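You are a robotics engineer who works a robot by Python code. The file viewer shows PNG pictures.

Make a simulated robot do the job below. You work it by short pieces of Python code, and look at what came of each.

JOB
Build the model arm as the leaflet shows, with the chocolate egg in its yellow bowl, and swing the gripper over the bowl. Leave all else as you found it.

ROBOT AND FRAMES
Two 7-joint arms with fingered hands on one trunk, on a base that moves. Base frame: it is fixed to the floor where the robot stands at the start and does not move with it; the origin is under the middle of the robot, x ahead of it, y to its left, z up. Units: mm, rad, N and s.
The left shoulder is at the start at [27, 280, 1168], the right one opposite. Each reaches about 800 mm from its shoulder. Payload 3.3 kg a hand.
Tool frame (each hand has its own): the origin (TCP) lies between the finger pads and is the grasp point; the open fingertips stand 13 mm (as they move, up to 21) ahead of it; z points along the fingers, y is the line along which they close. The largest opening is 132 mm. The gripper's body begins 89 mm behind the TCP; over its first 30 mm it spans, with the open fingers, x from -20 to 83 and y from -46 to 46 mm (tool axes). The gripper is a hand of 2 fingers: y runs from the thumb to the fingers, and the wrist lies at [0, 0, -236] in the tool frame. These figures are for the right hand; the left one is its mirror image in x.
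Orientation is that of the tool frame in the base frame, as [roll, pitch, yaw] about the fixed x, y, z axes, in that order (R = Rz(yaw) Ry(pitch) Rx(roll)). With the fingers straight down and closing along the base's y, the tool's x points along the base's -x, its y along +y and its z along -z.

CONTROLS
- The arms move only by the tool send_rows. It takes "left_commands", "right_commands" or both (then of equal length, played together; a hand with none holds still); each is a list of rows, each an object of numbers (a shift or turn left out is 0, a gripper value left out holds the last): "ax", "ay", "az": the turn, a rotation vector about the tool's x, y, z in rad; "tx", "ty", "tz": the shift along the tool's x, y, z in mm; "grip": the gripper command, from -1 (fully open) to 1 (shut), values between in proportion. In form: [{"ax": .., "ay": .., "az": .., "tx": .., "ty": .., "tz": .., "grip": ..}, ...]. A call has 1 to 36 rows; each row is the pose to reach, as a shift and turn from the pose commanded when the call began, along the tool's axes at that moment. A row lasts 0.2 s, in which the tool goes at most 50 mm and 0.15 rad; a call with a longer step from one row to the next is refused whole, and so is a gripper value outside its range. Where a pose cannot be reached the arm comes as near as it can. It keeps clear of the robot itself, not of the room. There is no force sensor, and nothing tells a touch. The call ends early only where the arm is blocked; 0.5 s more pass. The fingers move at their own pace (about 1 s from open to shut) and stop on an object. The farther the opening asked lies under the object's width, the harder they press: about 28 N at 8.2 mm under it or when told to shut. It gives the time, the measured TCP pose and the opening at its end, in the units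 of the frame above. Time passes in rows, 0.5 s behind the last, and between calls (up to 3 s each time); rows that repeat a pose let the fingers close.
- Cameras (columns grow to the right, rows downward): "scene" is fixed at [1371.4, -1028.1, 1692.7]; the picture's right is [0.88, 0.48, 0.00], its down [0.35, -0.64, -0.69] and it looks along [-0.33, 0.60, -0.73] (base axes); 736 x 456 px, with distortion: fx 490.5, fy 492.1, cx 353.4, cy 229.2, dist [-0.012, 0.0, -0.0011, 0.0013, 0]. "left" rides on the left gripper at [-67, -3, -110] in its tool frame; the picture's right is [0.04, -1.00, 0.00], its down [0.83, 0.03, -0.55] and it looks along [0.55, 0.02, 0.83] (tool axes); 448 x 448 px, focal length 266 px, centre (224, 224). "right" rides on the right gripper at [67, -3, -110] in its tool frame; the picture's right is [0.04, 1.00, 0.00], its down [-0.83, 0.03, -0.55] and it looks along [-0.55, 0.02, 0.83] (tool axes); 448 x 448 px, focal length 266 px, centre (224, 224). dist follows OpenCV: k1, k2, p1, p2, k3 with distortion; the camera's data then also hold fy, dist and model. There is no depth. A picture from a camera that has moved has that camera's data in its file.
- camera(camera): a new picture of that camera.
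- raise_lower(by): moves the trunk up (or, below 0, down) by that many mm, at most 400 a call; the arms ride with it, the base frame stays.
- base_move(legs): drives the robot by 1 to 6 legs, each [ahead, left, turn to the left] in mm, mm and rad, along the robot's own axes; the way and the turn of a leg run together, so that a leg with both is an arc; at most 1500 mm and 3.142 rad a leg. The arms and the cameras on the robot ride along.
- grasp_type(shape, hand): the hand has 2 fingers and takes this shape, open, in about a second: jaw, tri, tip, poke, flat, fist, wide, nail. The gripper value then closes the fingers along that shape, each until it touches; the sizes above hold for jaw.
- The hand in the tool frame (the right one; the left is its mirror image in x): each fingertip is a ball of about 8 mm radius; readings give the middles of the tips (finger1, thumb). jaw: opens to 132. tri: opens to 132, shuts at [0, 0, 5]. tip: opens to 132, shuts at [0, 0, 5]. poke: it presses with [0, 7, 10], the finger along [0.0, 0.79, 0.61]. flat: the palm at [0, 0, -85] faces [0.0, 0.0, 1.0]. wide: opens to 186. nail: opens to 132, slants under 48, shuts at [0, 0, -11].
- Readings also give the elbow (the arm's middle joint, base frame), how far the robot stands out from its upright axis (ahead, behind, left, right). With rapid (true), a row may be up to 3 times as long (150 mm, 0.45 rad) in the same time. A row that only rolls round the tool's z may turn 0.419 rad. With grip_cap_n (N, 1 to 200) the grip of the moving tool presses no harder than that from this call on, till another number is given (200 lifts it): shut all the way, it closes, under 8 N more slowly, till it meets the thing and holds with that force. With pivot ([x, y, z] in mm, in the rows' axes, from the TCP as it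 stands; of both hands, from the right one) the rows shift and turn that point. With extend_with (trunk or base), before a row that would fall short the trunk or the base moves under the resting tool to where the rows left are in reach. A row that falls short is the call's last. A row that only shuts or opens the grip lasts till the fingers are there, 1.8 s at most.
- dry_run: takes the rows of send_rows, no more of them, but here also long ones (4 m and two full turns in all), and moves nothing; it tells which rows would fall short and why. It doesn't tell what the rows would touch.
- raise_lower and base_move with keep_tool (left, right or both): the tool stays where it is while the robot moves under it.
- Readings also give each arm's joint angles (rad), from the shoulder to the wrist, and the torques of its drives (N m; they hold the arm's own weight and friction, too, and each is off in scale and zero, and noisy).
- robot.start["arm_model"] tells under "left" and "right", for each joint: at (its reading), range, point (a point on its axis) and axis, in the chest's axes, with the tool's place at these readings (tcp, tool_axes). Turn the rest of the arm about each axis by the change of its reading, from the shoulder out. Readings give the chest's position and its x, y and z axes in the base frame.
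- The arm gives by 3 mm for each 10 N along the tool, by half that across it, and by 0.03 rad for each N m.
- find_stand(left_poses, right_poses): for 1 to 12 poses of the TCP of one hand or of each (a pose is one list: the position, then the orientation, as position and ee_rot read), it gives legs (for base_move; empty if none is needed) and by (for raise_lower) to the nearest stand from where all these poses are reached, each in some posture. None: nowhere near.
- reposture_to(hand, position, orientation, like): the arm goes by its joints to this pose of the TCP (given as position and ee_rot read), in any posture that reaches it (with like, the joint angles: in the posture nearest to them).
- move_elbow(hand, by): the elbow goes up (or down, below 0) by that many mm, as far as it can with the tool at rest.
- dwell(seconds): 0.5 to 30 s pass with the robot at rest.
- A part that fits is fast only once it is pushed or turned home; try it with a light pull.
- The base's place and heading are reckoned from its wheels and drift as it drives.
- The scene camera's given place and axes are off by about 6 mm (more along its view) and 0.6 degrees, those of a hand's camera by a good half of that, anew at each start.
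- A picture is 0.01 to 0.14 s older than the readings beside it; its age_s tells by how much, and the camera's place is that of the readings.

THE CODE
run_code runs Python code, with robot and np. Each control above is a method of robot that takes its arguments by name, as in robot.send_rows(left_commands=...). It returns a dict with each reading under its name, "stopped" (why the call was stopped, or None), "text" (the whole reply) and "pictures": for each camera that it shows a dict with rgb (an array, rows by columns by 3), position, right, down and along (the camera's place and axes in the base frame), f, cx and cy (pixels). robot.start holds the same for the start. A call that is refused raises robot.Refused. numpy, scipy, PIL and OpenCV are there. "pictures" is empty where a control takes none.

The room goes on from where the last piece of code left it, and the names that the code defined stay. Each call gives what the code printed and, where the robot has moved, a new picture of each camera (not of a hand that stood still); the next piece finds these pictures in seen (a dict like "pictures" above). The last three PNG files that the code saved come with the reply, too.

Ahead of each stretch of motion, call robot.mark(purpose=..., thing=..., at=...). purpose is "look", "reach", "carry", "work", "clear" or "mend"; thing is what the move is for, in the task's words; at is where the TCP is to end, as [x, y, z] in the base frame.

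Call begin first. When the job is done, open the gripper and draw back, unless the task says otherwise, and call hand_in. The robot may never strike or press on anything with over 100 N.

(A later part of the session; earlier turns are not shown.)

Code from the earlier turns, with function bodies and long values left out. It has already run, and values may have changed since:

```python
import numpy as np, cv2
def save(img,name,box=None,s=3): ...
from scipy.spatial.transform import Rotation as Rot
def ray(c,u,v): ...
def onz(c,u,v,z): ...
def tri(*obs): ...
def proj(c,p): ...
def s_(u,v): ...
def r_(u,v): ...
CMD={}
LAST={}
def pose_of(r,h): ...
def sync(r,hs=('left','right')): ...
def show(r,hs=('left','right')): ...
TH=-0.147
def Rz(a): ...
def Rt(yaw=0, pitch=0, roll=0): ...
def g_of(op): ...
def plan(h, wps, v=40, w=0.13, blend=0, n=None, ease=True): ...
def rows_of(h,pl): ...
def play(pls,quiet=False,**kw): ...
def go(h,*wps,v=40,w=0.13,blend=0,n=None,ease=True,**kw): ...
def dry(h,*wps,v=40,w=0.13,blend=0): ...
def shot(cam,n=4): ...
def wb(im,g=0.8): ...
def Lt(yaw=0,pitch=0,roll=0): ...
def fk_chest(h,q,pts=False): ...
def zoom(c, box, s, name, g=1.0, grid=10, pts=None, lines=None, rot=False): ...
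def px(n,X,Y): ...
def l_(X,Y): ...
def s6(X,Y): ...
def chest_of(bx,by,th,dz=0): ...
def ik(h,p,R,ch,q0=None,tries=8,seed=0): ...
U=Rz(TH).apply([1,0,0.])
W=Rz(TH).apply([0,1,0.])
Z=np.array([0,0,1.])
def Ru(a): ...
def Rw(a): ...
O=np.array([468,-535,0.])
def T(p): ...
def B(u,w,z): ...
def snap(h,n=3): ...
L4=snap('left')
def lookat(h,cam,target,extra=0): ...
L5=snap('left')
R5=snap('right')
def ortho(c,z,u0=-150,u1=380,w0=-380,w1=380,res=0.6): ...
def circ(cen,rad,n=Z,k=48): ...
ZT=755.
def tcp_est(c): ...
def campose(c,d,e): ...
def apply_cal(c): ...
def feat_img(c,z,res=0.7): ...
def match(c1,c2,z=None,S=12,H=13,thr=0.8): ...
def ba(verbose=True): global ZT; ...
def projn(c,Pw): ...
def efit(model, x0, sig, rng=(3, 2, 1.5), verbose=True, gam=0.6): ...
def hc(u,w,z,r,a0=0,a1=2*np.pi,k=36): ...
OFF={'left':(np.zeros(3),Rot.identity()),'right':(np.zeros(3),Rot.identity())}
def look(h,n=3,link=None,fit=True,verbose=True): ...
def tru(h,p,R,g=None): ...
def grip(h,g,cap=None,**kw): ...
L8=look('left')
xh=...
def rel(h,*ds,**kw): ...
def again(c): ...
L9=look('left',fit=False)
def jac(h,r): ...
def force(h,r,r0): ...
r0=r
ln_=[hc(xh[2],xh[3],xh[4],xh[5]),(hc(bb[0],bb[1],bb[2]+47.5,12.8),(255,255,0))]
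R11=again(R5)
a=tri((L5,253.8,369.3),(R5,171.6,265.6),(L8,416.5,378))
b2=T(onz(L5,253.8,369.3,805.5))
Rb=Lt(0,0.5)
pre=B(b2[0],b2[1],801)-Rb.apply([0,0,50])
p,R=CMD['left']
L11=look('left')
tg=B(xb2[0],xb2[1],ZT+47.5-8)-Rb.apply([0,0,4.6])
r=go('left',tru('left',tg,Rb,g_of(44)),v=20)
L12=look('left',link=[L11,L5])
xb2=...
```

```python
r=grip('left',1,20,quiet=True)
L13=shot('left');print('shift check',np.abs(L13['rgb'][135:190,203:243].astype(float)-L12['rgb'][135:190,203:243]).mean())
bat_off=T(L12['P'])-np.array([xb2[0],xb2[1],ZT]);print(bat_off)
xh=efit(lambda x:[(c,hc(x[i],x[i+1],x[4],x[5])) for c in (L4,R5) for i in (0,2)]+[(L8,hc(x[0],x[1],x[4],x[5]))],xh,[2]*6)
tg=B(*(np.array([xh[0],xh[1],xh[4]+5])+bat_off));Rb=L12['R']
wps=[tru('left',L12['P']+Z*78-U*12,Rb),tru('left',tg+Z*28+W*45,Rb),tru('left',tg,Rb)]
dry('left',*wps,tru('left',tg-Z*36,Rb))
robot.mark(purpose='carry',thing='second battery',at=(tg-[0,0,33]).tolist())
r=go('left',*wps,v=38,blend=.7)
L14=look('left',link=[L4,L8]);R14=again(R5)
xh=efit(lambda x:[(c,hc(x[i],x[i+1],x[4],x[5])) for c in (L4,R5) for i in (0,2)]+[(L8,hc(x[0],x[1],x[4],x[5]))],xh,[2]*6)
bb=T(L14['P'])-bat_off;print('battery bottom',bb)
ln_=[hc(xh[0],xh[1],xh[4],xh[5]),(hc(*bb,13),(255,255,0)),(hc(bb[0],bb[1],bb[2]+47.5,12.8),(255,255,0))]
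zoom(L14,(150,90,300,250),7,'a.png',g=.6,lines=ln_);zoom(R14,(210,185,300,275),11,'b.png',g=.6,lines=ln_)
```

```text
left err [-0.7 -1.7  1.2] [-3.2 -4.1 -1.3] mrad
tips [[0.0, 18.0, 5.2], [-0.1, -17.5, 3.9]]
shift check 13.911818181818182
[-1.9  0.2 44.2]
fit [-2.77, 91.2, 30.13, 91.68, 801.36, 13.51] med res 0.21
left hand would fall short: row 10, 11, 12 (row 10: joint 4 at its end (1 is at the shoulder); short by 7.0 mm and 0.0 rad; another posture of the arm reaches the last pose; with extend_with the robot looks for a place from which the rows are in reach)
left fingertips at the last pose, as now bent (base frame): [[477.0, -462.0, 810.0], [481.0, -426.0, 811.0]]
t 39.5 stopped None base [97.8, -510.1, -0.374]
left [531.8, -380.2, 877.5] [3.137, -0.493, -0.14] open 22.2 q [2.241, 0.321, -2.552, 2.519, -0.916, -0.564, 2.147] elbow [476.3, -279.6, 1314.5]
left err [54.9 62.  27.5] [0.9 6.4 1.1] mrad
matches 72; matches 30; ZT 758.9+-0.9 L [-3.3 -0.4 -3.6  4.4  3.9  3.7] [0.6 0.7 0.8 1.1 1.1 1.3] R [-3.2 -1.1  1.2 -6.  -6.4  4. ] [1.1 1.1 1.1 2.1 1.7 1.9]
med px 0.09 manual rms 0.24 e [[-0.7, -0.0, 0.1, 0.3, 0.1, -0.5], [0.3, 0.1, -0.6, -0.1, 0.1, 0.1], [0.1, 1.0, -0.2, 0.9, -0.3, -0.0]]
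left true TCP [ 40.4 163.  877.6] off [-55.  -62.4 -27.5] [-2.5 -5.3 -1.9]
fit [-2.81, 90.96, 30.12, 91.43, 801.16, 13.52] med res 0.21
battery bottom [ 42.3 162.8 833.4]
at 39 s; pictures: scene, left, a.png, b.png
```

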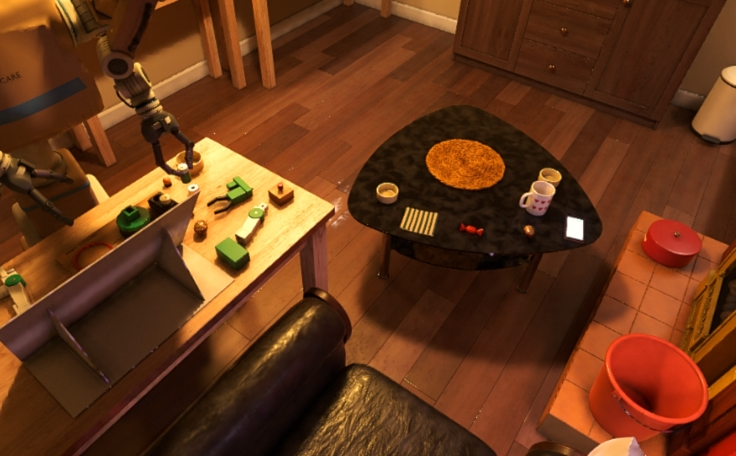

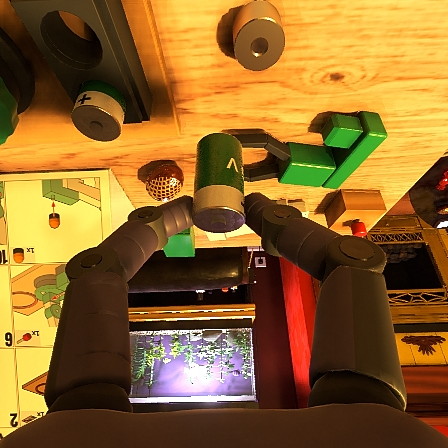

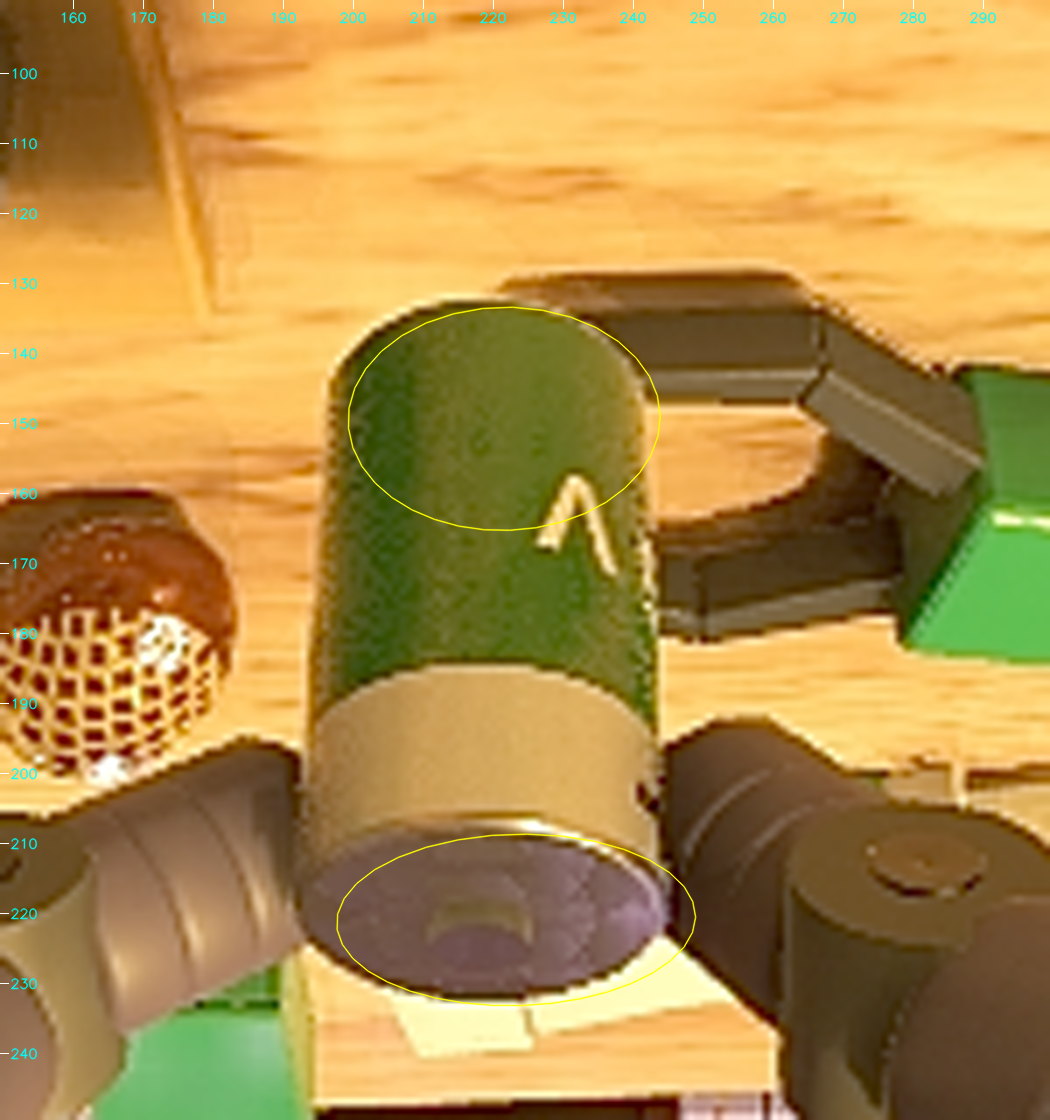

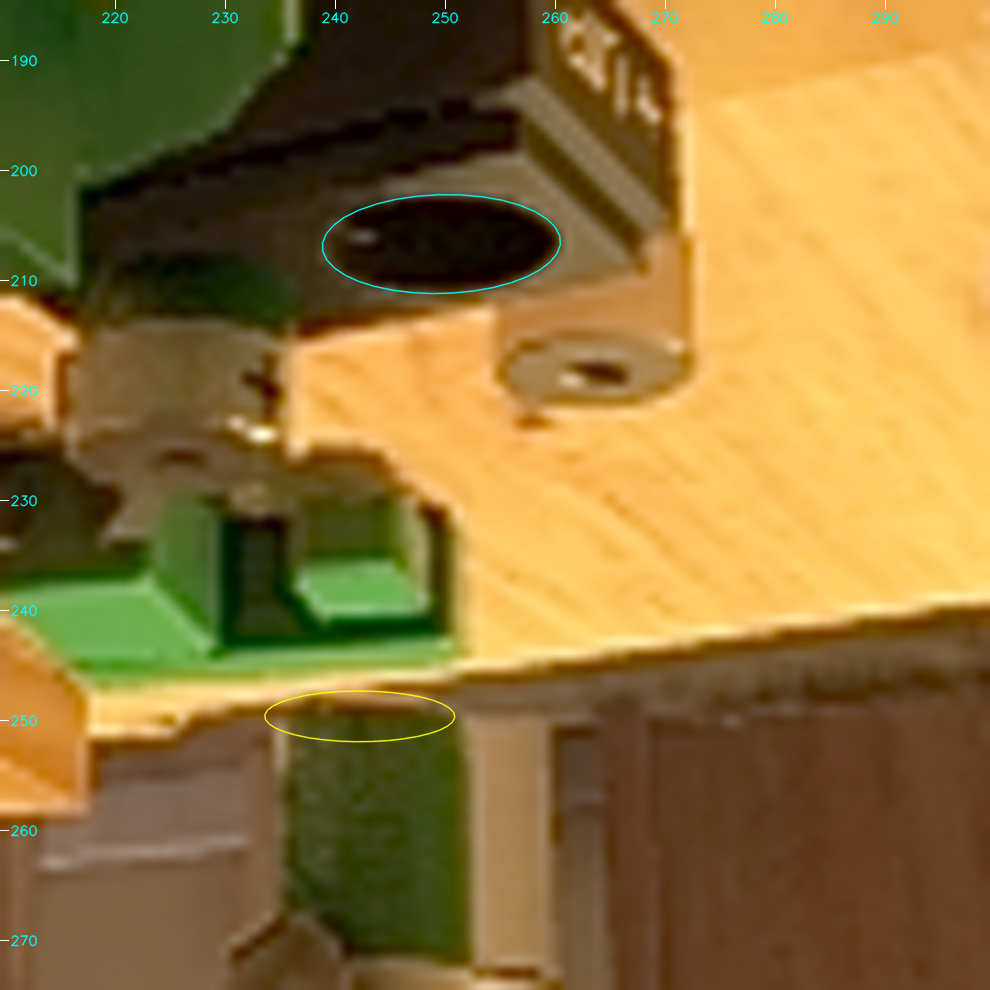

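```python
print(LAST['r']['text'][:400])
CMD['left']=(L14['P'].copy(),L14['R']);OFF['left']=(np.zeros(3),Rot.identity())
_go=go
def go(h,*wps,check=True,**kw):
    if check:
        pl=plan(h,wps,**{k:kw[k] for k in ('v','w','blend','n','ease') if k in kw})
        if len(pl)>36: pl=[pl[i] for i in np.linspace(0,len(pl)-1,36).astype(int)]
        t=robot.dry_run(**{h+'_commands':rows_of(h,pl)})['text']
        if 'every row is in reach' not in t: raise RuntimeError(t)
    return _go(h,*wps,**kw)
def cyl_lines(c,p0,ax,r,L,top=True,bot=True,sides=(0.1,0.9),rt=None):
    # silhouette pieces of a cylinder from p0 along ax, seen from camera c
    ax=ax/np.linalg.norm(ax);d=c['position']-p0;d=d-ax*(d@ax);D=np.linalg.norm(d);d/=D;s=np.cross(ax,d);a=np.arccos(r/D);out=[]
    pt=lambda t,h,r=r:p0+ax*h+r*(np.cos(t)*d+np.sin(t)*s)
    if bot: out.append((c,np.array([pt(t,0) for t in np.linspace(-a*.9,a*.9,16)])))
    if top: out.append((c,np.array([pt(t,L,rt or r) for t in np.linspace(a*1.1,2*np.pi-a*1.1,16)])))
    if sides:
        for sg in (-1,1): out.append((c,np.array([pt(sg*a,h*L) for h in np.linspace(*sides,12)])))
    return out
def batmodel(cs): return lambda x:sum([cyl_lines(c,B(*x[:3]),Z+x[3]*U+x[4]*W,13,47.5,sides=(.1,.7),rt=12.8,top=(c['hand']=='left'),bot=(c['hand']=='left')) for c in cs],[])
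xf=efit(batmodel([L14,R14]),[42.3,161,833.4,0,0],[1.5,3,1,.03,.03],rng=(5,3,1.5));print(xf[3:]*1000)
zoom(L14,(170,120,270,245),7,'a.png',g=.6,lines=[l for c,l in batmodel([L14])(xf)])
def to_tool(c,p,R=None): return c['R'].inv().apply(np.array(p)-c['P']),(c['R'].inv()*R if R is not None else None)
def align(a,b):
    a=a/np.linalg.norm(a);b=b/np.linalg.norm(b);v=np.cross(a,b);n=np.linalg.norm(v);return Rot.from_rotvec(v/max(n,1e-12)*np.arctan2(n,a@b))
held_p=L14['R'].inv().apply(B(*xf[:3])-L14['P']);ax=Z+xf[3]*U+xf[4]*W
Rg=Rz(.28)*align(ax,Z)*L14['R']
tgt=lambda z:(B(xh[0],xh[1],z)-Rg.apply(held_p),Rg)
dry('left',tgt(829),tgt(768))
```

```text
t: 39.5
left_position: [531.8, -380.2, 877.5]
left_ee_rot: [3.137, -0.493, -0.14]
left_opening: 22.2
left_shape: jaw
left_fingertips: [[0.0, 18.0, 5.2], [-0.4, -16.1, 4.0]]
left_joint angles: [2.241, 0.321, -2.552, 2.519, -0.916, -0.564, 2.147]
left_joint torques: [9.39, 0.11, 2.58, -0.59, -0.47, -0.34, -0.1]
left_elbow: [476.3, -279.6, 1314.5]
left hand out of reach, approached as far as the arm 
fit [40.66, 161.53, 834.4, -0.04, -0.02] med res 0.23
[-43.6 -24. ]
every row is in reach
left fingertips at the last pose, as now bent (base frame): [[486.0, -461.0, 808.0], [480.0, -426.0, 808.0]]
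at 39 s; pictures: scene, a.png
```

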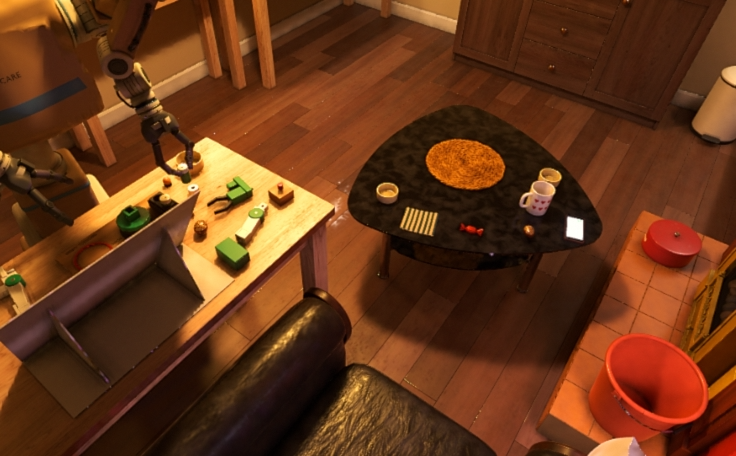

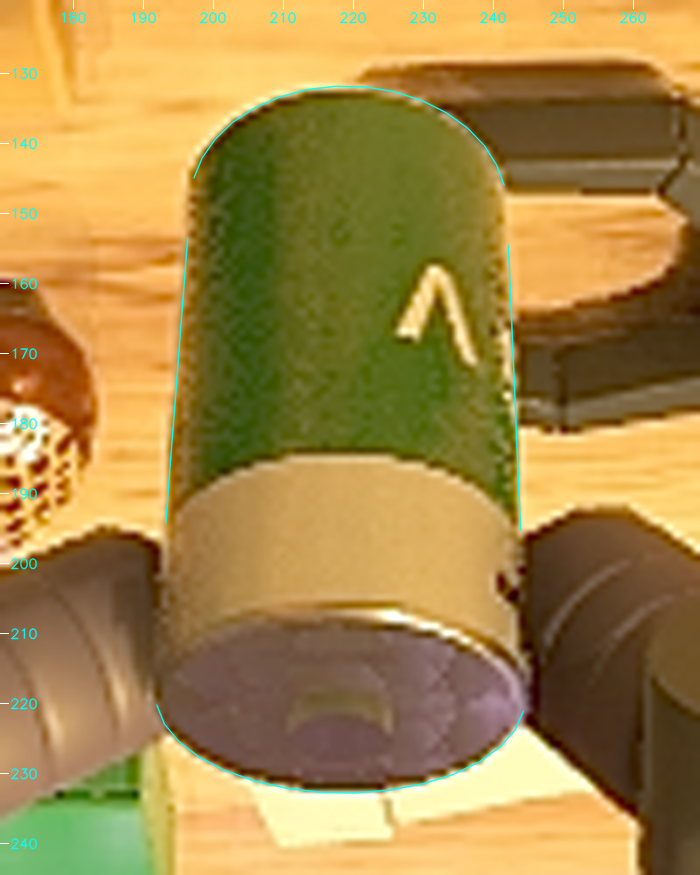

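```python
ax=Z-0.015*U-0.02*W;Rg=Rz(.28)*align(ax,Z)*L14['R']
held_p=L14['R'].inv().apply(B(41.3,161.5,833.8)-L14['P'])
r=go('left',tgt(828),tgt(807),v=28,blend=.4)
L15=look('left',link=[L4,L8],verbose=False);R15=look('right',link=[R5,L4])
xh=efit(lambda x:[(c,hc(x[i],x[i+1],x[4],x[5])) for c in (L4,R5) for i in (0,2)]+[(L8,hc(x[0],x[1],x[4],x[5]))],xh,[2]*6)
bb=T(L15['P']+L15['R'].apply(held_p));print('pred',bb)
xf=efit(batmodel([L15,R15]),[*bb,0,0],[2,2,1,.03,.03],rng=(3,2,1.5));print(xf[3:]*1000)
for c,n,bx,s in ((L15,'a.png',(160,100,290,245),7),(R15,'b.png',(215,190,295,270),12)):
    zoom(c,bx,s,n,g=.6,lines=[hc(xh[0],xh[1],xh[4],xh[5])]+[(l,(255,255,0)) for _,l in batmodel([c])(xf)])
```

```text
t 41.5 stopped None base [97.8, -510.1, -0.374]
left [479.1, -443.3, 852.4] [3.114, -0.481, 0.146] open 22.2 q [2.08, -0.119, -2.306, 2.4, -1.15, -0.34, 2.89] elbow [450.2, -413.8, 1282.0]
left err [ 1.1 -1.   1.6] [-1.9 -2.6 -5.5] mrad
matches 99; matches 36; ZT 759.4+-0.8 L [-3.6 -0.5 -3.9  4.6  4.   3.5] [0.6 0.7 0.7 1.  0.9 1.2] R [-3.3 -1.1  1.3 -7.9 -7.   6. ] [0.9 0.9 0.9 1.6 1.3 1.5]
med px 0.09 manual rms 0.27 e [[0.3, 1.0, 0.0, 0.9, -0.3, -0.1], [-0.2, -0.1, -0.7, 0.5, -0.3, 0.7], [0.1, 0.0, 0.1, 0.5, 0.3, -0.2]]
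right true TCP [-70.3 -89.6 888.4] off [-0.8  2.4  0.3] [-0.5  1.6  1.6]
fit [-3.11, 91.18, 29.82, 91.54, 801.49, 13.54] med res 0.2
pred [ -1.9  89.9 808. ]
fit [-3.34, 89.63, 808.92, -0.03, -0.01] med res 0.15
[-28.7 -11.3]
at 41 s; pictures: scene, left, a.png, b.png
```

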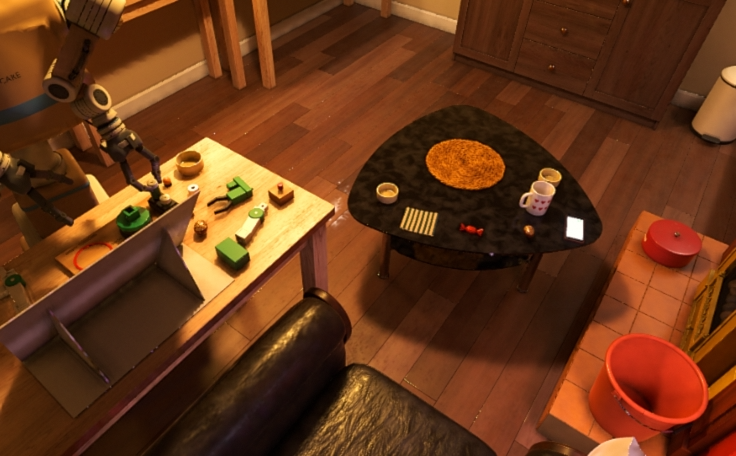

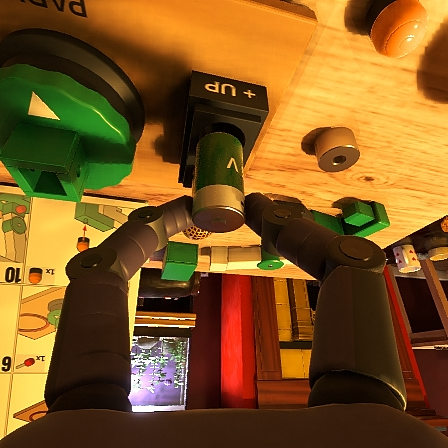

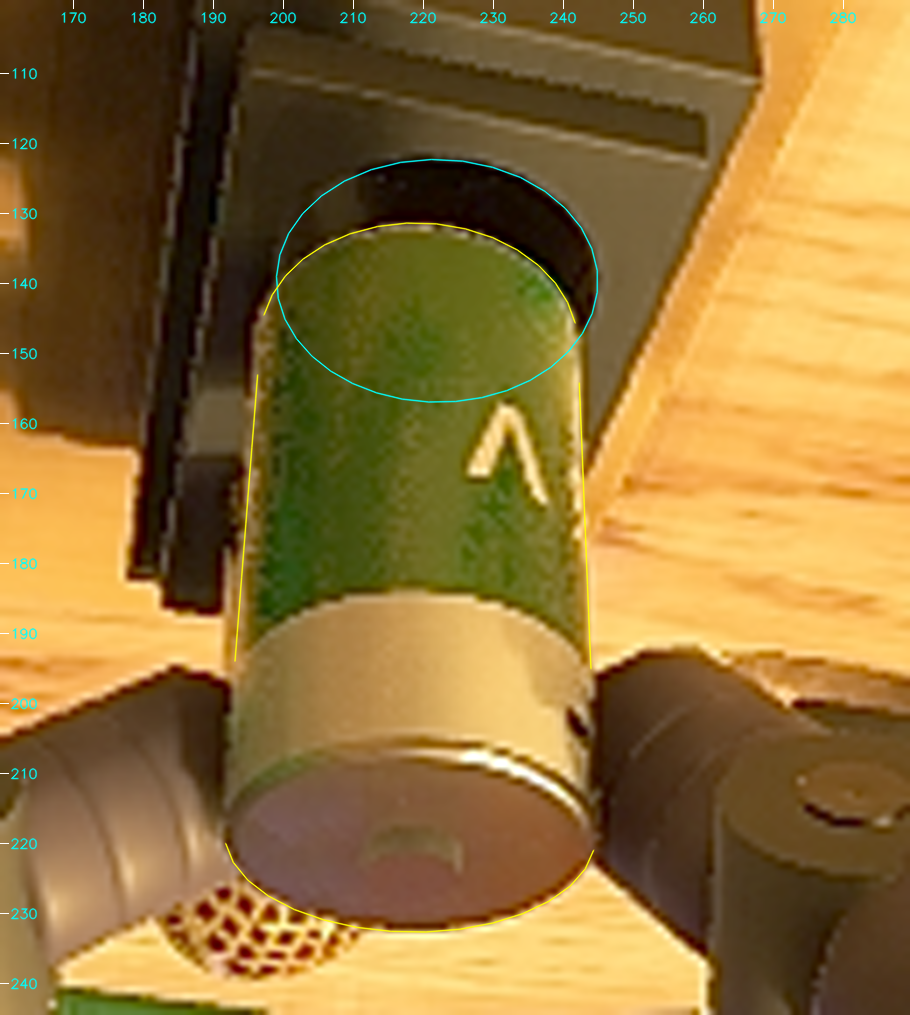

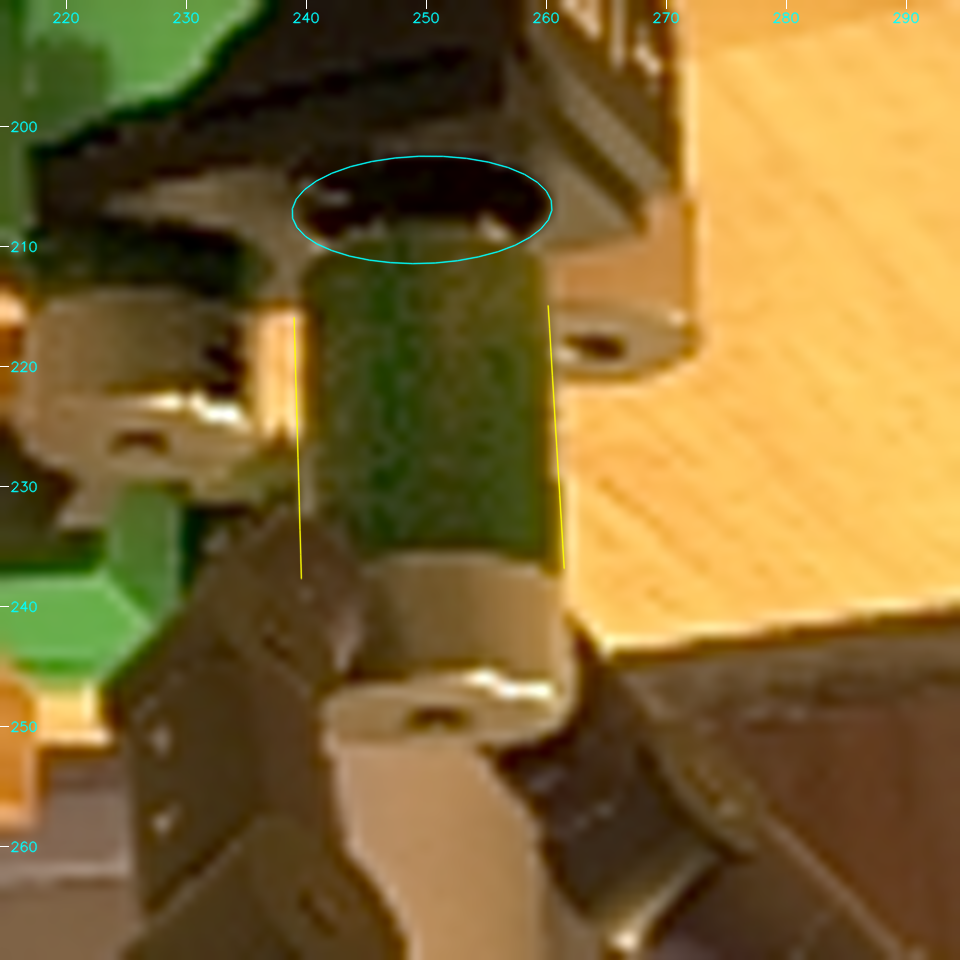

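```python
held_p=L15['R'].inv().apply(B(*xf[:3])-L15['P'])
Rg=align(Z-0.024*U-0.01*W,Z)*L15['R']
tgt=lambda z:tru('left',B(xh[0]+.3,xh[1],z)-Rg.apply(held_p),Rg)
r=go('left',tgt(805),tgt(794),v=5,ease=False);r0=r
L16=look('left',fit=False);R16=again(R15)
zoom(L16,(160,100,290,245),5,'a.png',g=.6,lines=[hc(xh[0],xh[1],xh[4],xh[5])]);zoom(R16,(215,190,295,270),8,'b.png',g=.6)
```

```text
t 42.7 stopped None base [97.8, -510.1, -0.374]
left [480.5, -440.9, 835.0] [3.11, -0.457, 0.149] open 22.2 q [1.997, -0.052, -2.293, 2.37, -1.199, -0.382, 2.834] elbow [466.9, -397.8, 1261.7]
left err [ 0.6 -0.3 -0.8] [-2.6 -4.6 -4.3] mrad
left true TCP [ -1.1  94.5 836. ] off [-0.9  0.8 -0.2] [2.1 4.6 4. ]
at 43 s; pictures: scene, left, a.png, b.png
```

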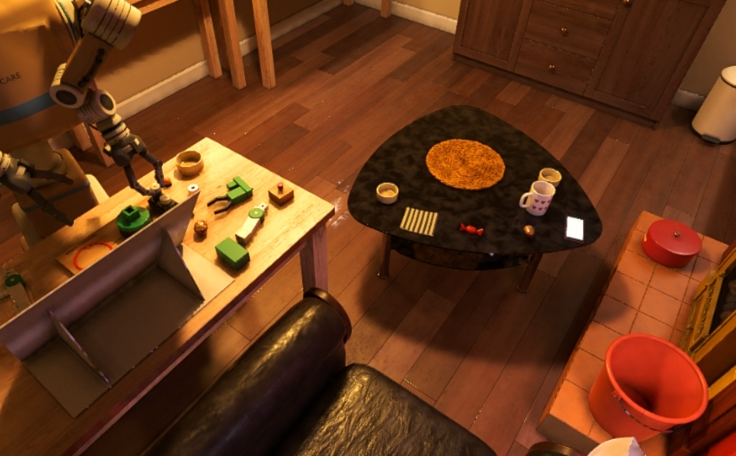

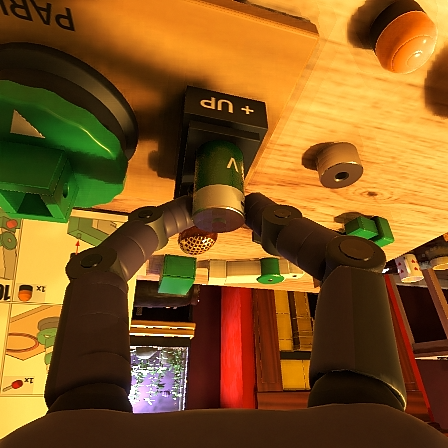

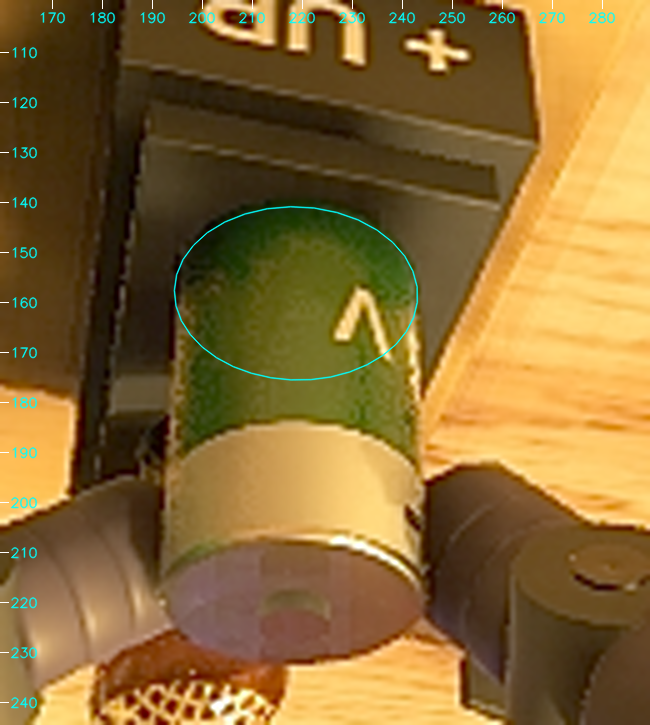

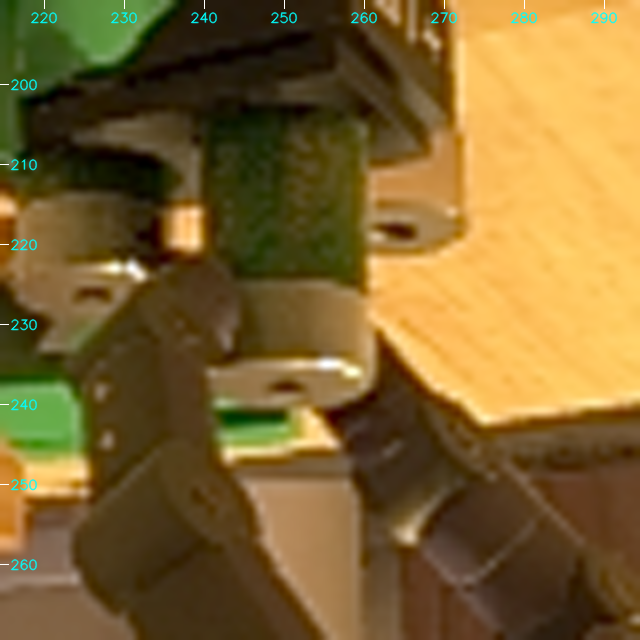

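```python
r=rel('left',(0,0,-16),(0,0,-23.5),v=6,ease=False);force('left',r,r0)
R17=again(R15);zoom(R17,(205,190,295,270),8,'b.png',g=.6)
zoom(L8,(130,230,330,400),6,'a.png',g=.9);zoom(L4,(110,240,240,360),8,'c.png',g=.9)
```

```text
t 43.8 stopped None base [97.8, -510.1, -0.374]
left [480.6, -441.3, 817.2] [3.111, -0.462, 0.149] open 22.3 q [1.92, -0.073, -2.337, 2.321, -1.203, -0.442, 2.833] elbow [472.7, -403.0, 1236.4]
left err [ 0.7 -0.7  4.9] [-1.  -9.4 -3.9] mrad
push force (u,w,z) [-0.9 -0.4 -7.9]
at 44 s; pictures: scene, left, b.png, a.png, c.png
```

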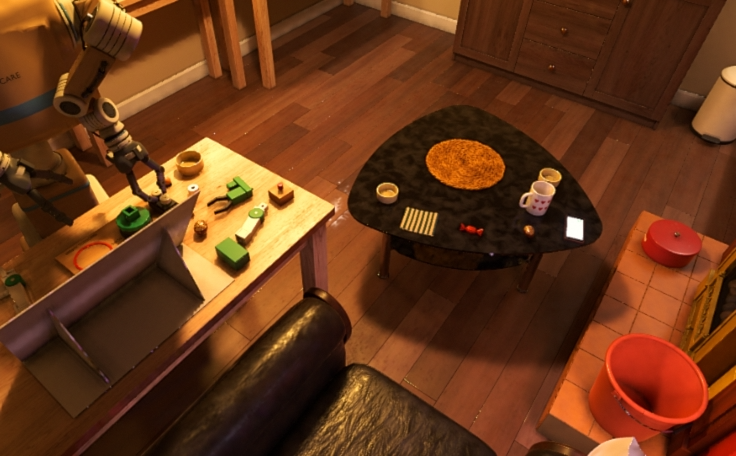

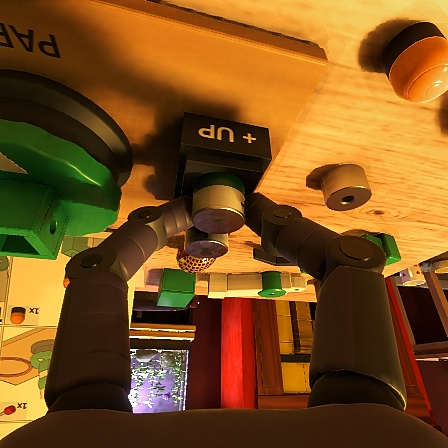

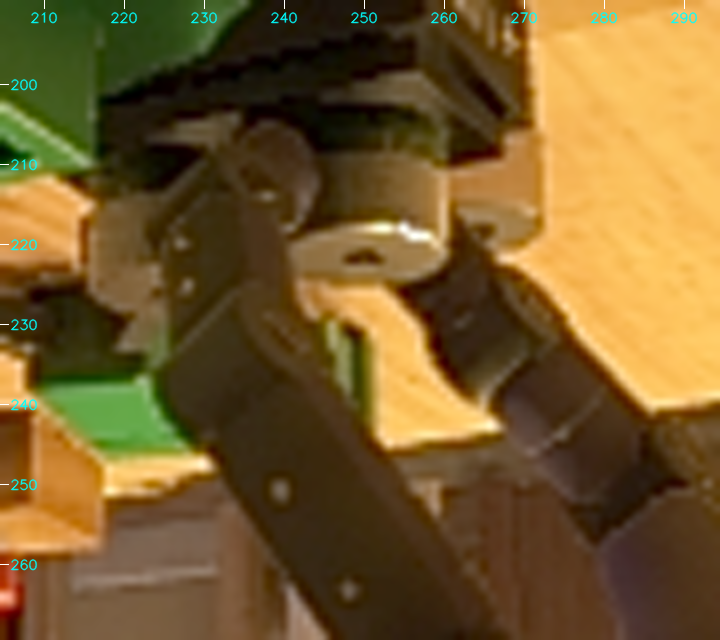

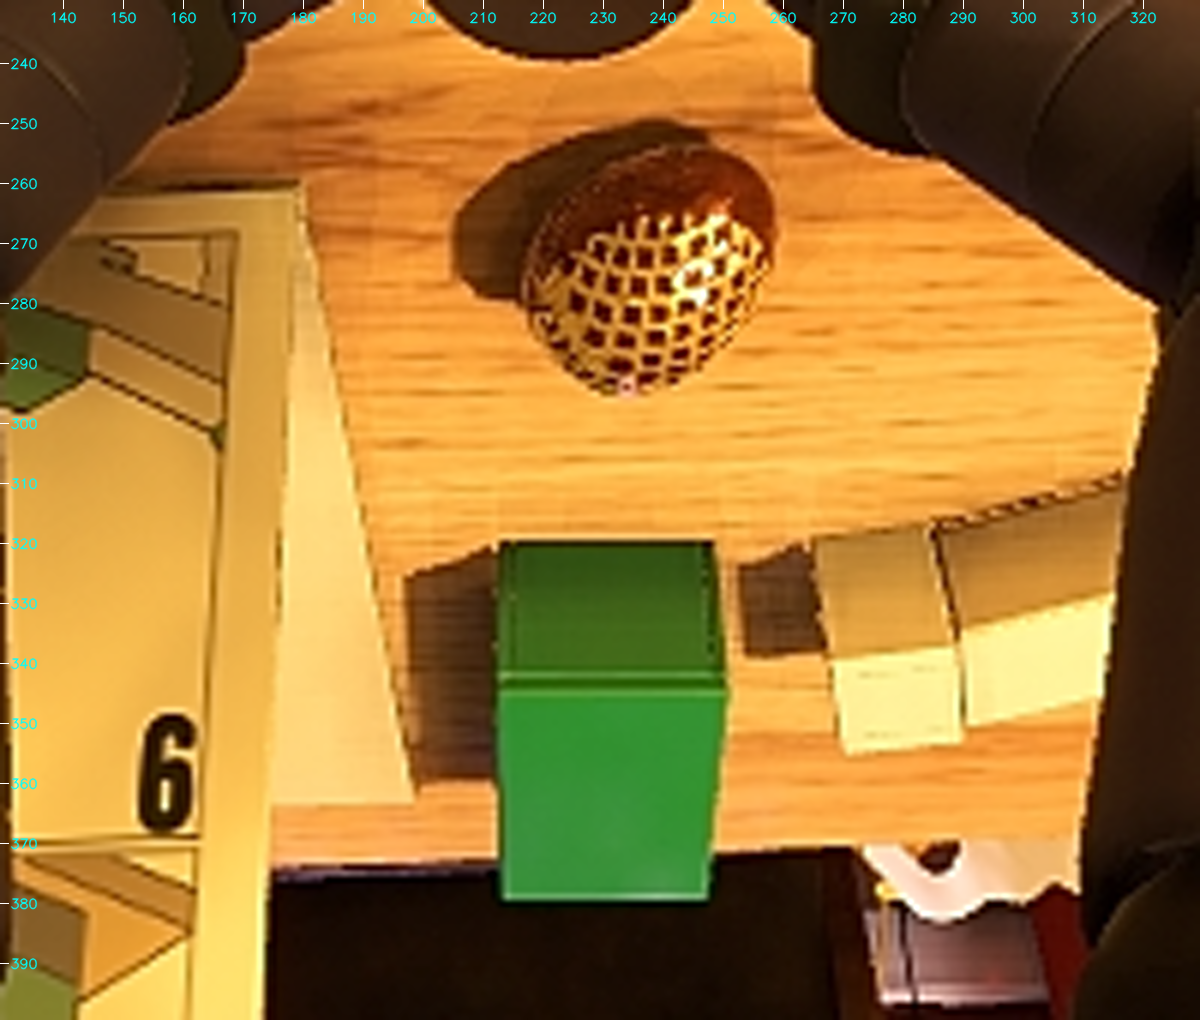

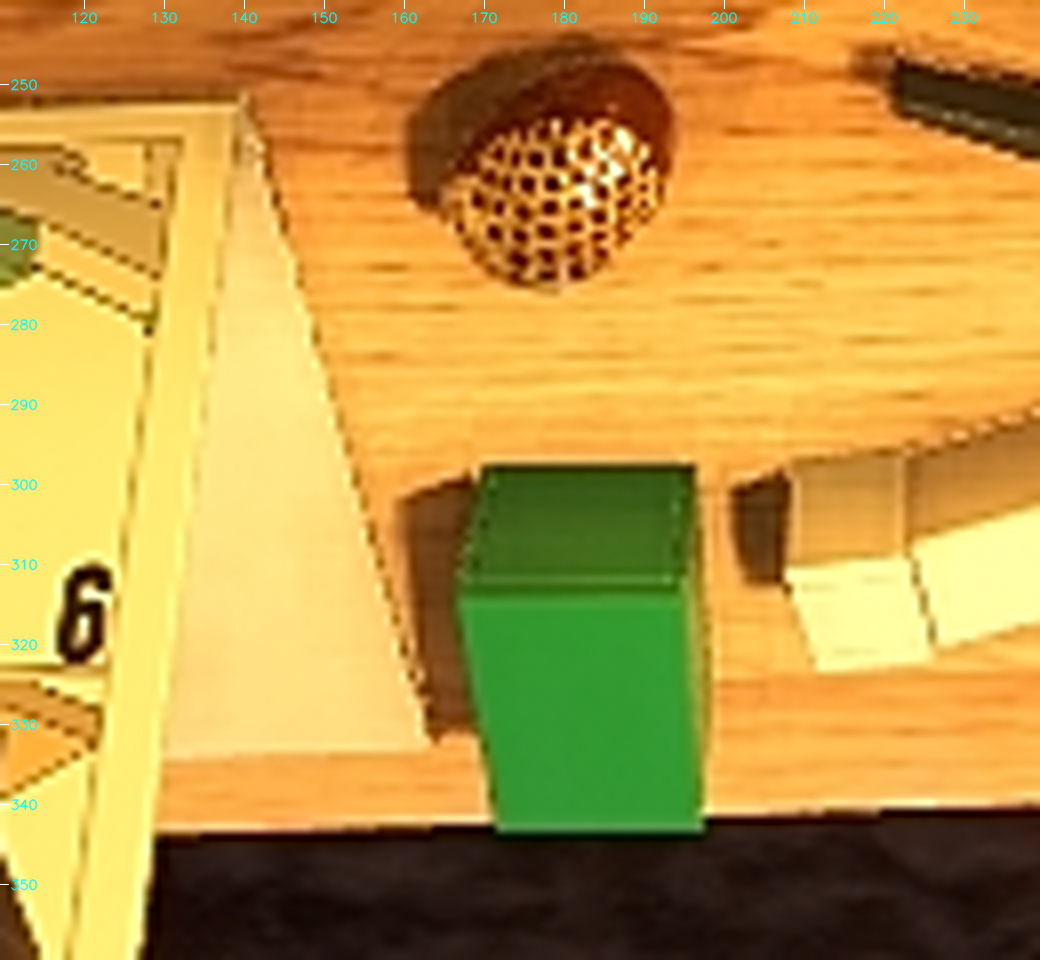

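```python
def seg(a,b,k=10,m=.1): return np.array([a+(b-a)*t for t in np.linspace(m,1-m,k)])
def box_edges(c,cen,R,half,which='vis'):
    # visible edges of a box (centre, Rot, half sizes) from camera c
    M=R.as_matrix();half=np.array(half,float);q=M.T@(c['position']-cen);out={}
    vis=lambda ax,s:q[ax]*s>half[ax]
    for ax in range(3):
        i,j=[k for k in range(3) if k!=ax]
        for si in (-1,1):
            for sj in (-1,1):
                v=int(vis(i,si))+int(vis(j,sj))
                if which=='all' or (which=='vis' and v) or (which=='sil' and v==1):
                    a=np.zeros(3);a[i]=si*half[i];a[j]=sj*half[j];b=a.copy();a[ax]=-half[ax];b[ax]=half[ax]
                    out[(ax,si,sj)]=(cen+M@a,cen+M@b)
    return out
def boxfit(cs,fn,x0,sig,keys=None,**kw):
    ks=keys or [list(box_edges(c,*fn(np.array(x0,float)))) for c in cs]
    return efit(lambda x:[(c,seg(*E[k])) for c,kk in zip(cs,ks) for E in [box_edges(c,*fn(x),'all')] for k in kk],x0,sig,**kw)
def blines(c,*b,col=(0,255,255),which='vis'): return [(list(e),col) for e in box_edges(c,*b,which).values()]
cc=[tri(px('a',*p),px('c',*q))[0] for p,q in (((499,688),(459,596)),((727,690),(695,594)),((503,899),(496,832)),((708,899),(704,831)))]
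print([T(p) for p in cc],T(onz(*px('a',498,541),ZT)),T(onz(*px('a',713,541),ZT)))
print('leaflet',T(tri(px('a',298,192),px('c',240,106))[0]),T(tri(px('a',198,838),px('c',100,668))[0]),'plate far',T(onz(*px('a',414,800),ZT+2)))
covf=lambda x:(B(x[0],x[1],ZT+x[5]/2),Rz(TH+x[2]),[x[3]/2,x[4]/2,x[5]/2])
m=T(np.mean(cc,0));xc=boxfit([L4,L8,L14],covf,[m[0],m[1],-.05,76,44,32],[3,3,.05,4,3,3]) if 0 else boxfit([L4,L8],covf,[m[0],m[1],-.05,76,44,32],[3,3,.05,4,3,3])
hf=lambda x:(B(x[0],x[1],x[5]-2.5),Rz(TH+x[2]),[x[3]/2,x[4]/2,2.5])
hk=[(0,-1,1),(0,1,1),(1,-1,1)]
xr=boxfit([L4,L8,R5],hf,[13.4,91.3,.01,69,36,801.5],[1,1,.03,3,3,1],keys=[hk+[(1,1,1)],hk,[(0,-1,1),(1,-1,1),(0,1,1)]])
zoom(L8,(160,60,290,220),7,'a.png',g=.6,lines=blines(L8,*hf(xr)));zoom(L4,(110,240,240,360),6,'c.png',g=.9,lines=blines(L4,*covf(xc)))
```

```text
[array([238.4,  70.6, 790.7]), array([247.5, 114.2, 786. ]), array([313.9,  66.3, 791.9]), array([315.8, 110. , 792. ])] [237.   69.8 759.4] [239.4 113.3 759.4]
leaflet [137.4  43.5 764.2] [179.9  34.6 847.9] plate far [329.2  43.8 761.4]
fit [277.06, 89.83, -0.05, 77.65, 43.58, 32.22] med res 0.12
fit [13.19, 91.97, 0.01, 69.49, 38.12, 801.04] med res 0.2
at 44 s; pictures: a.png, c.png
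```

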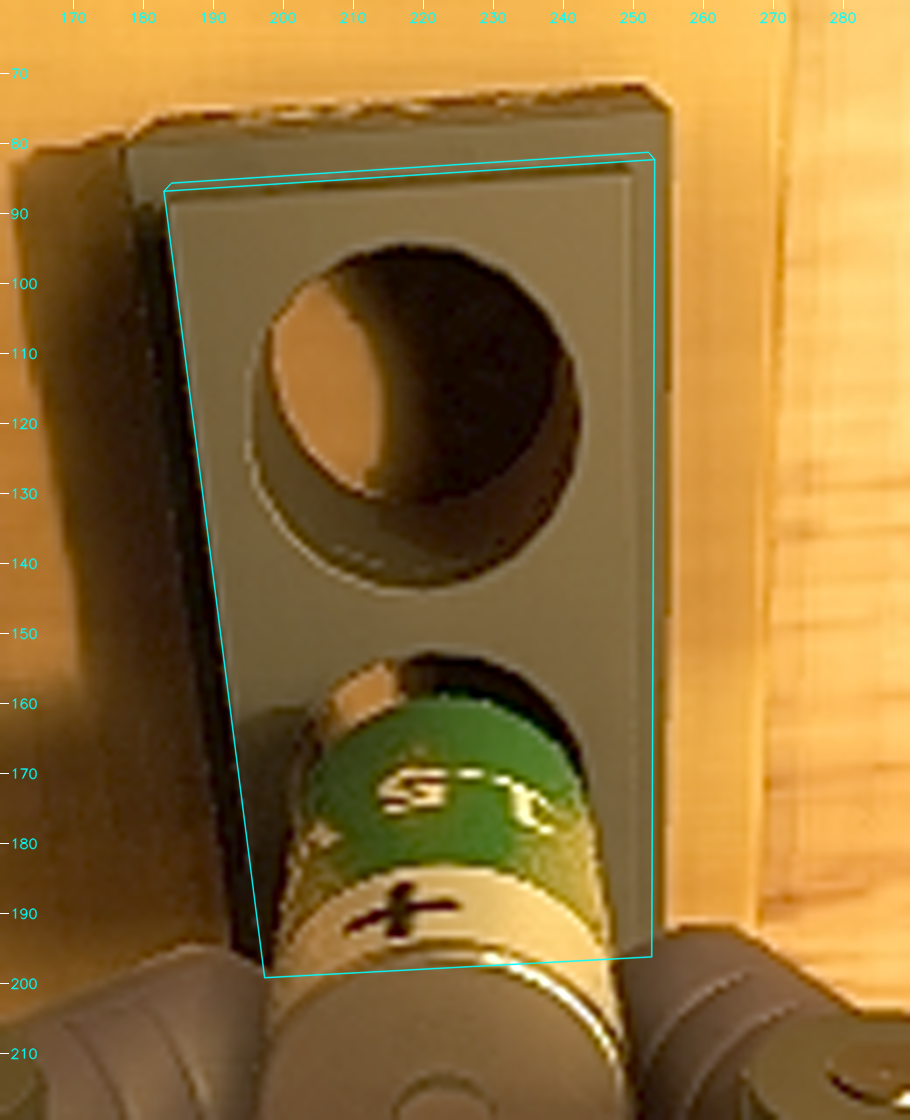

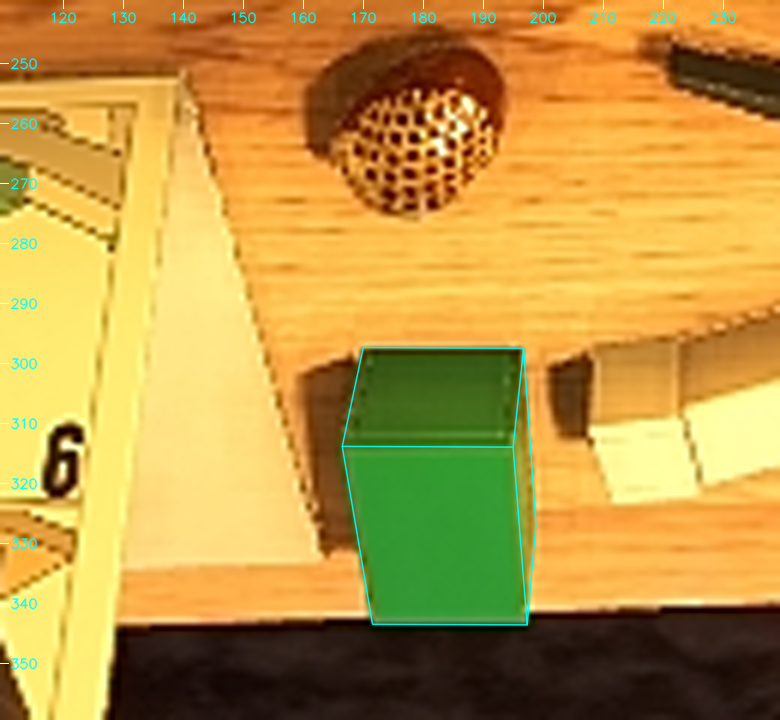

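```python
print('col corner',T(onz(L8,270.5,355,787)),T(onz(L8,268,339,787)))
OFF['left']=(np.array([-.6,.9,-.3]),Rot.from_rotvec([.002,.004,.003]))
Rc=Rz(xc[2])*Ru(-0.12)*Lt(0,0.44)
print('tool z',T(O+Rc.apply([0,0,1])))
cg=B(xc[0],xc[1],ZT+32.2-10)-Rc.apply([0,0,4.6])
pre=cg+Z*45-U*20+W*8
p,R=CMD['left']
robot.mark(purpose='clear',thing='second battery',at=(p+Z*35).tolist())
r=go('left',(p+Z*4,R,g_of(42)),n=2,quiet=True)
robot.mark(purpose='reach',thing='battery cover',at=cg.tolist())
r=go('left',(p+Z*42,R,g_of(44)),tru('left',B(150,135,872),Rc,g_of(60)),tru('left',pre,Rc,g_of(62)),v=40,blend=.7)
L18=look('left',link=[L4,L8,L14]);R18=again(R15)
xc=boxfit([L4,L8,L18],covf,xc,[3,3,.05,4,3,3])
zoom(L18,(130,80,330,260),6,'a.png',g=.9,lines=blines(L18,*covf(xc)));zoom(R18,(205,190,295,270),8,'b.png',g=.6,lines=[hc(xh[0],xh[1],ZT+13+47.5,12.8),hc(xh[2],xh[3],ZT+13+47.5,12.8)])
```

```text
col corner [270.3 137.6 787. ] [237.5 133.1 787. ]
tool z [ 0.4 -0.1 -0.9]
left err [ 2.  -0.7 -0.1] [ 0.  -4.2 -4. ] mrad
t 47.8 stopped None base [97.8, -510.1, -0.374]
left [735.5, -475.7, 833.5] [3.011, -0.435, -0.145] open 61.1 q [1.744, 0.471, -2.129, 1.342, -0.806, -0.112, 1.112] elbow [516.6, -261.3, 1193.1]
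left err [ 1.3 -1.6  3.1] [-0.1 -2.6 -2.4] mrad
matches 13; matches 10; matches 0; ZT 759.5+-0.8 L [-3.8 -0.6 -3.9  4.4  4.3  3.2] [0.6 0.7 0.7 0.9 0.9 1.1] R [-3.5 -1.1  1.2 -8.  -6.9  5.8] [0.9 0.9 0.9 1.5 1.3 1.4]
med px 0.09 manual rms 0.27 e [[-0.1, -0.1, -0.5, 0.6, -0.3, 0.7], [0.1, 0.0, 0.1, 0.4, 0.3, -0.2], [-0.2, -0.0, -0.7, 0.1, 0.0, -0.1]]
left true TCP [255.7  97.7 831.8] off [-1.1  1.7 -1.4] [-0.8  3.3  2.2]
fit [276.46, 89.98, -0.06, 77.34, 43.89, 32.49] med res 0.24
at 48 s; pictures: scene, left, a.png, b.png
```

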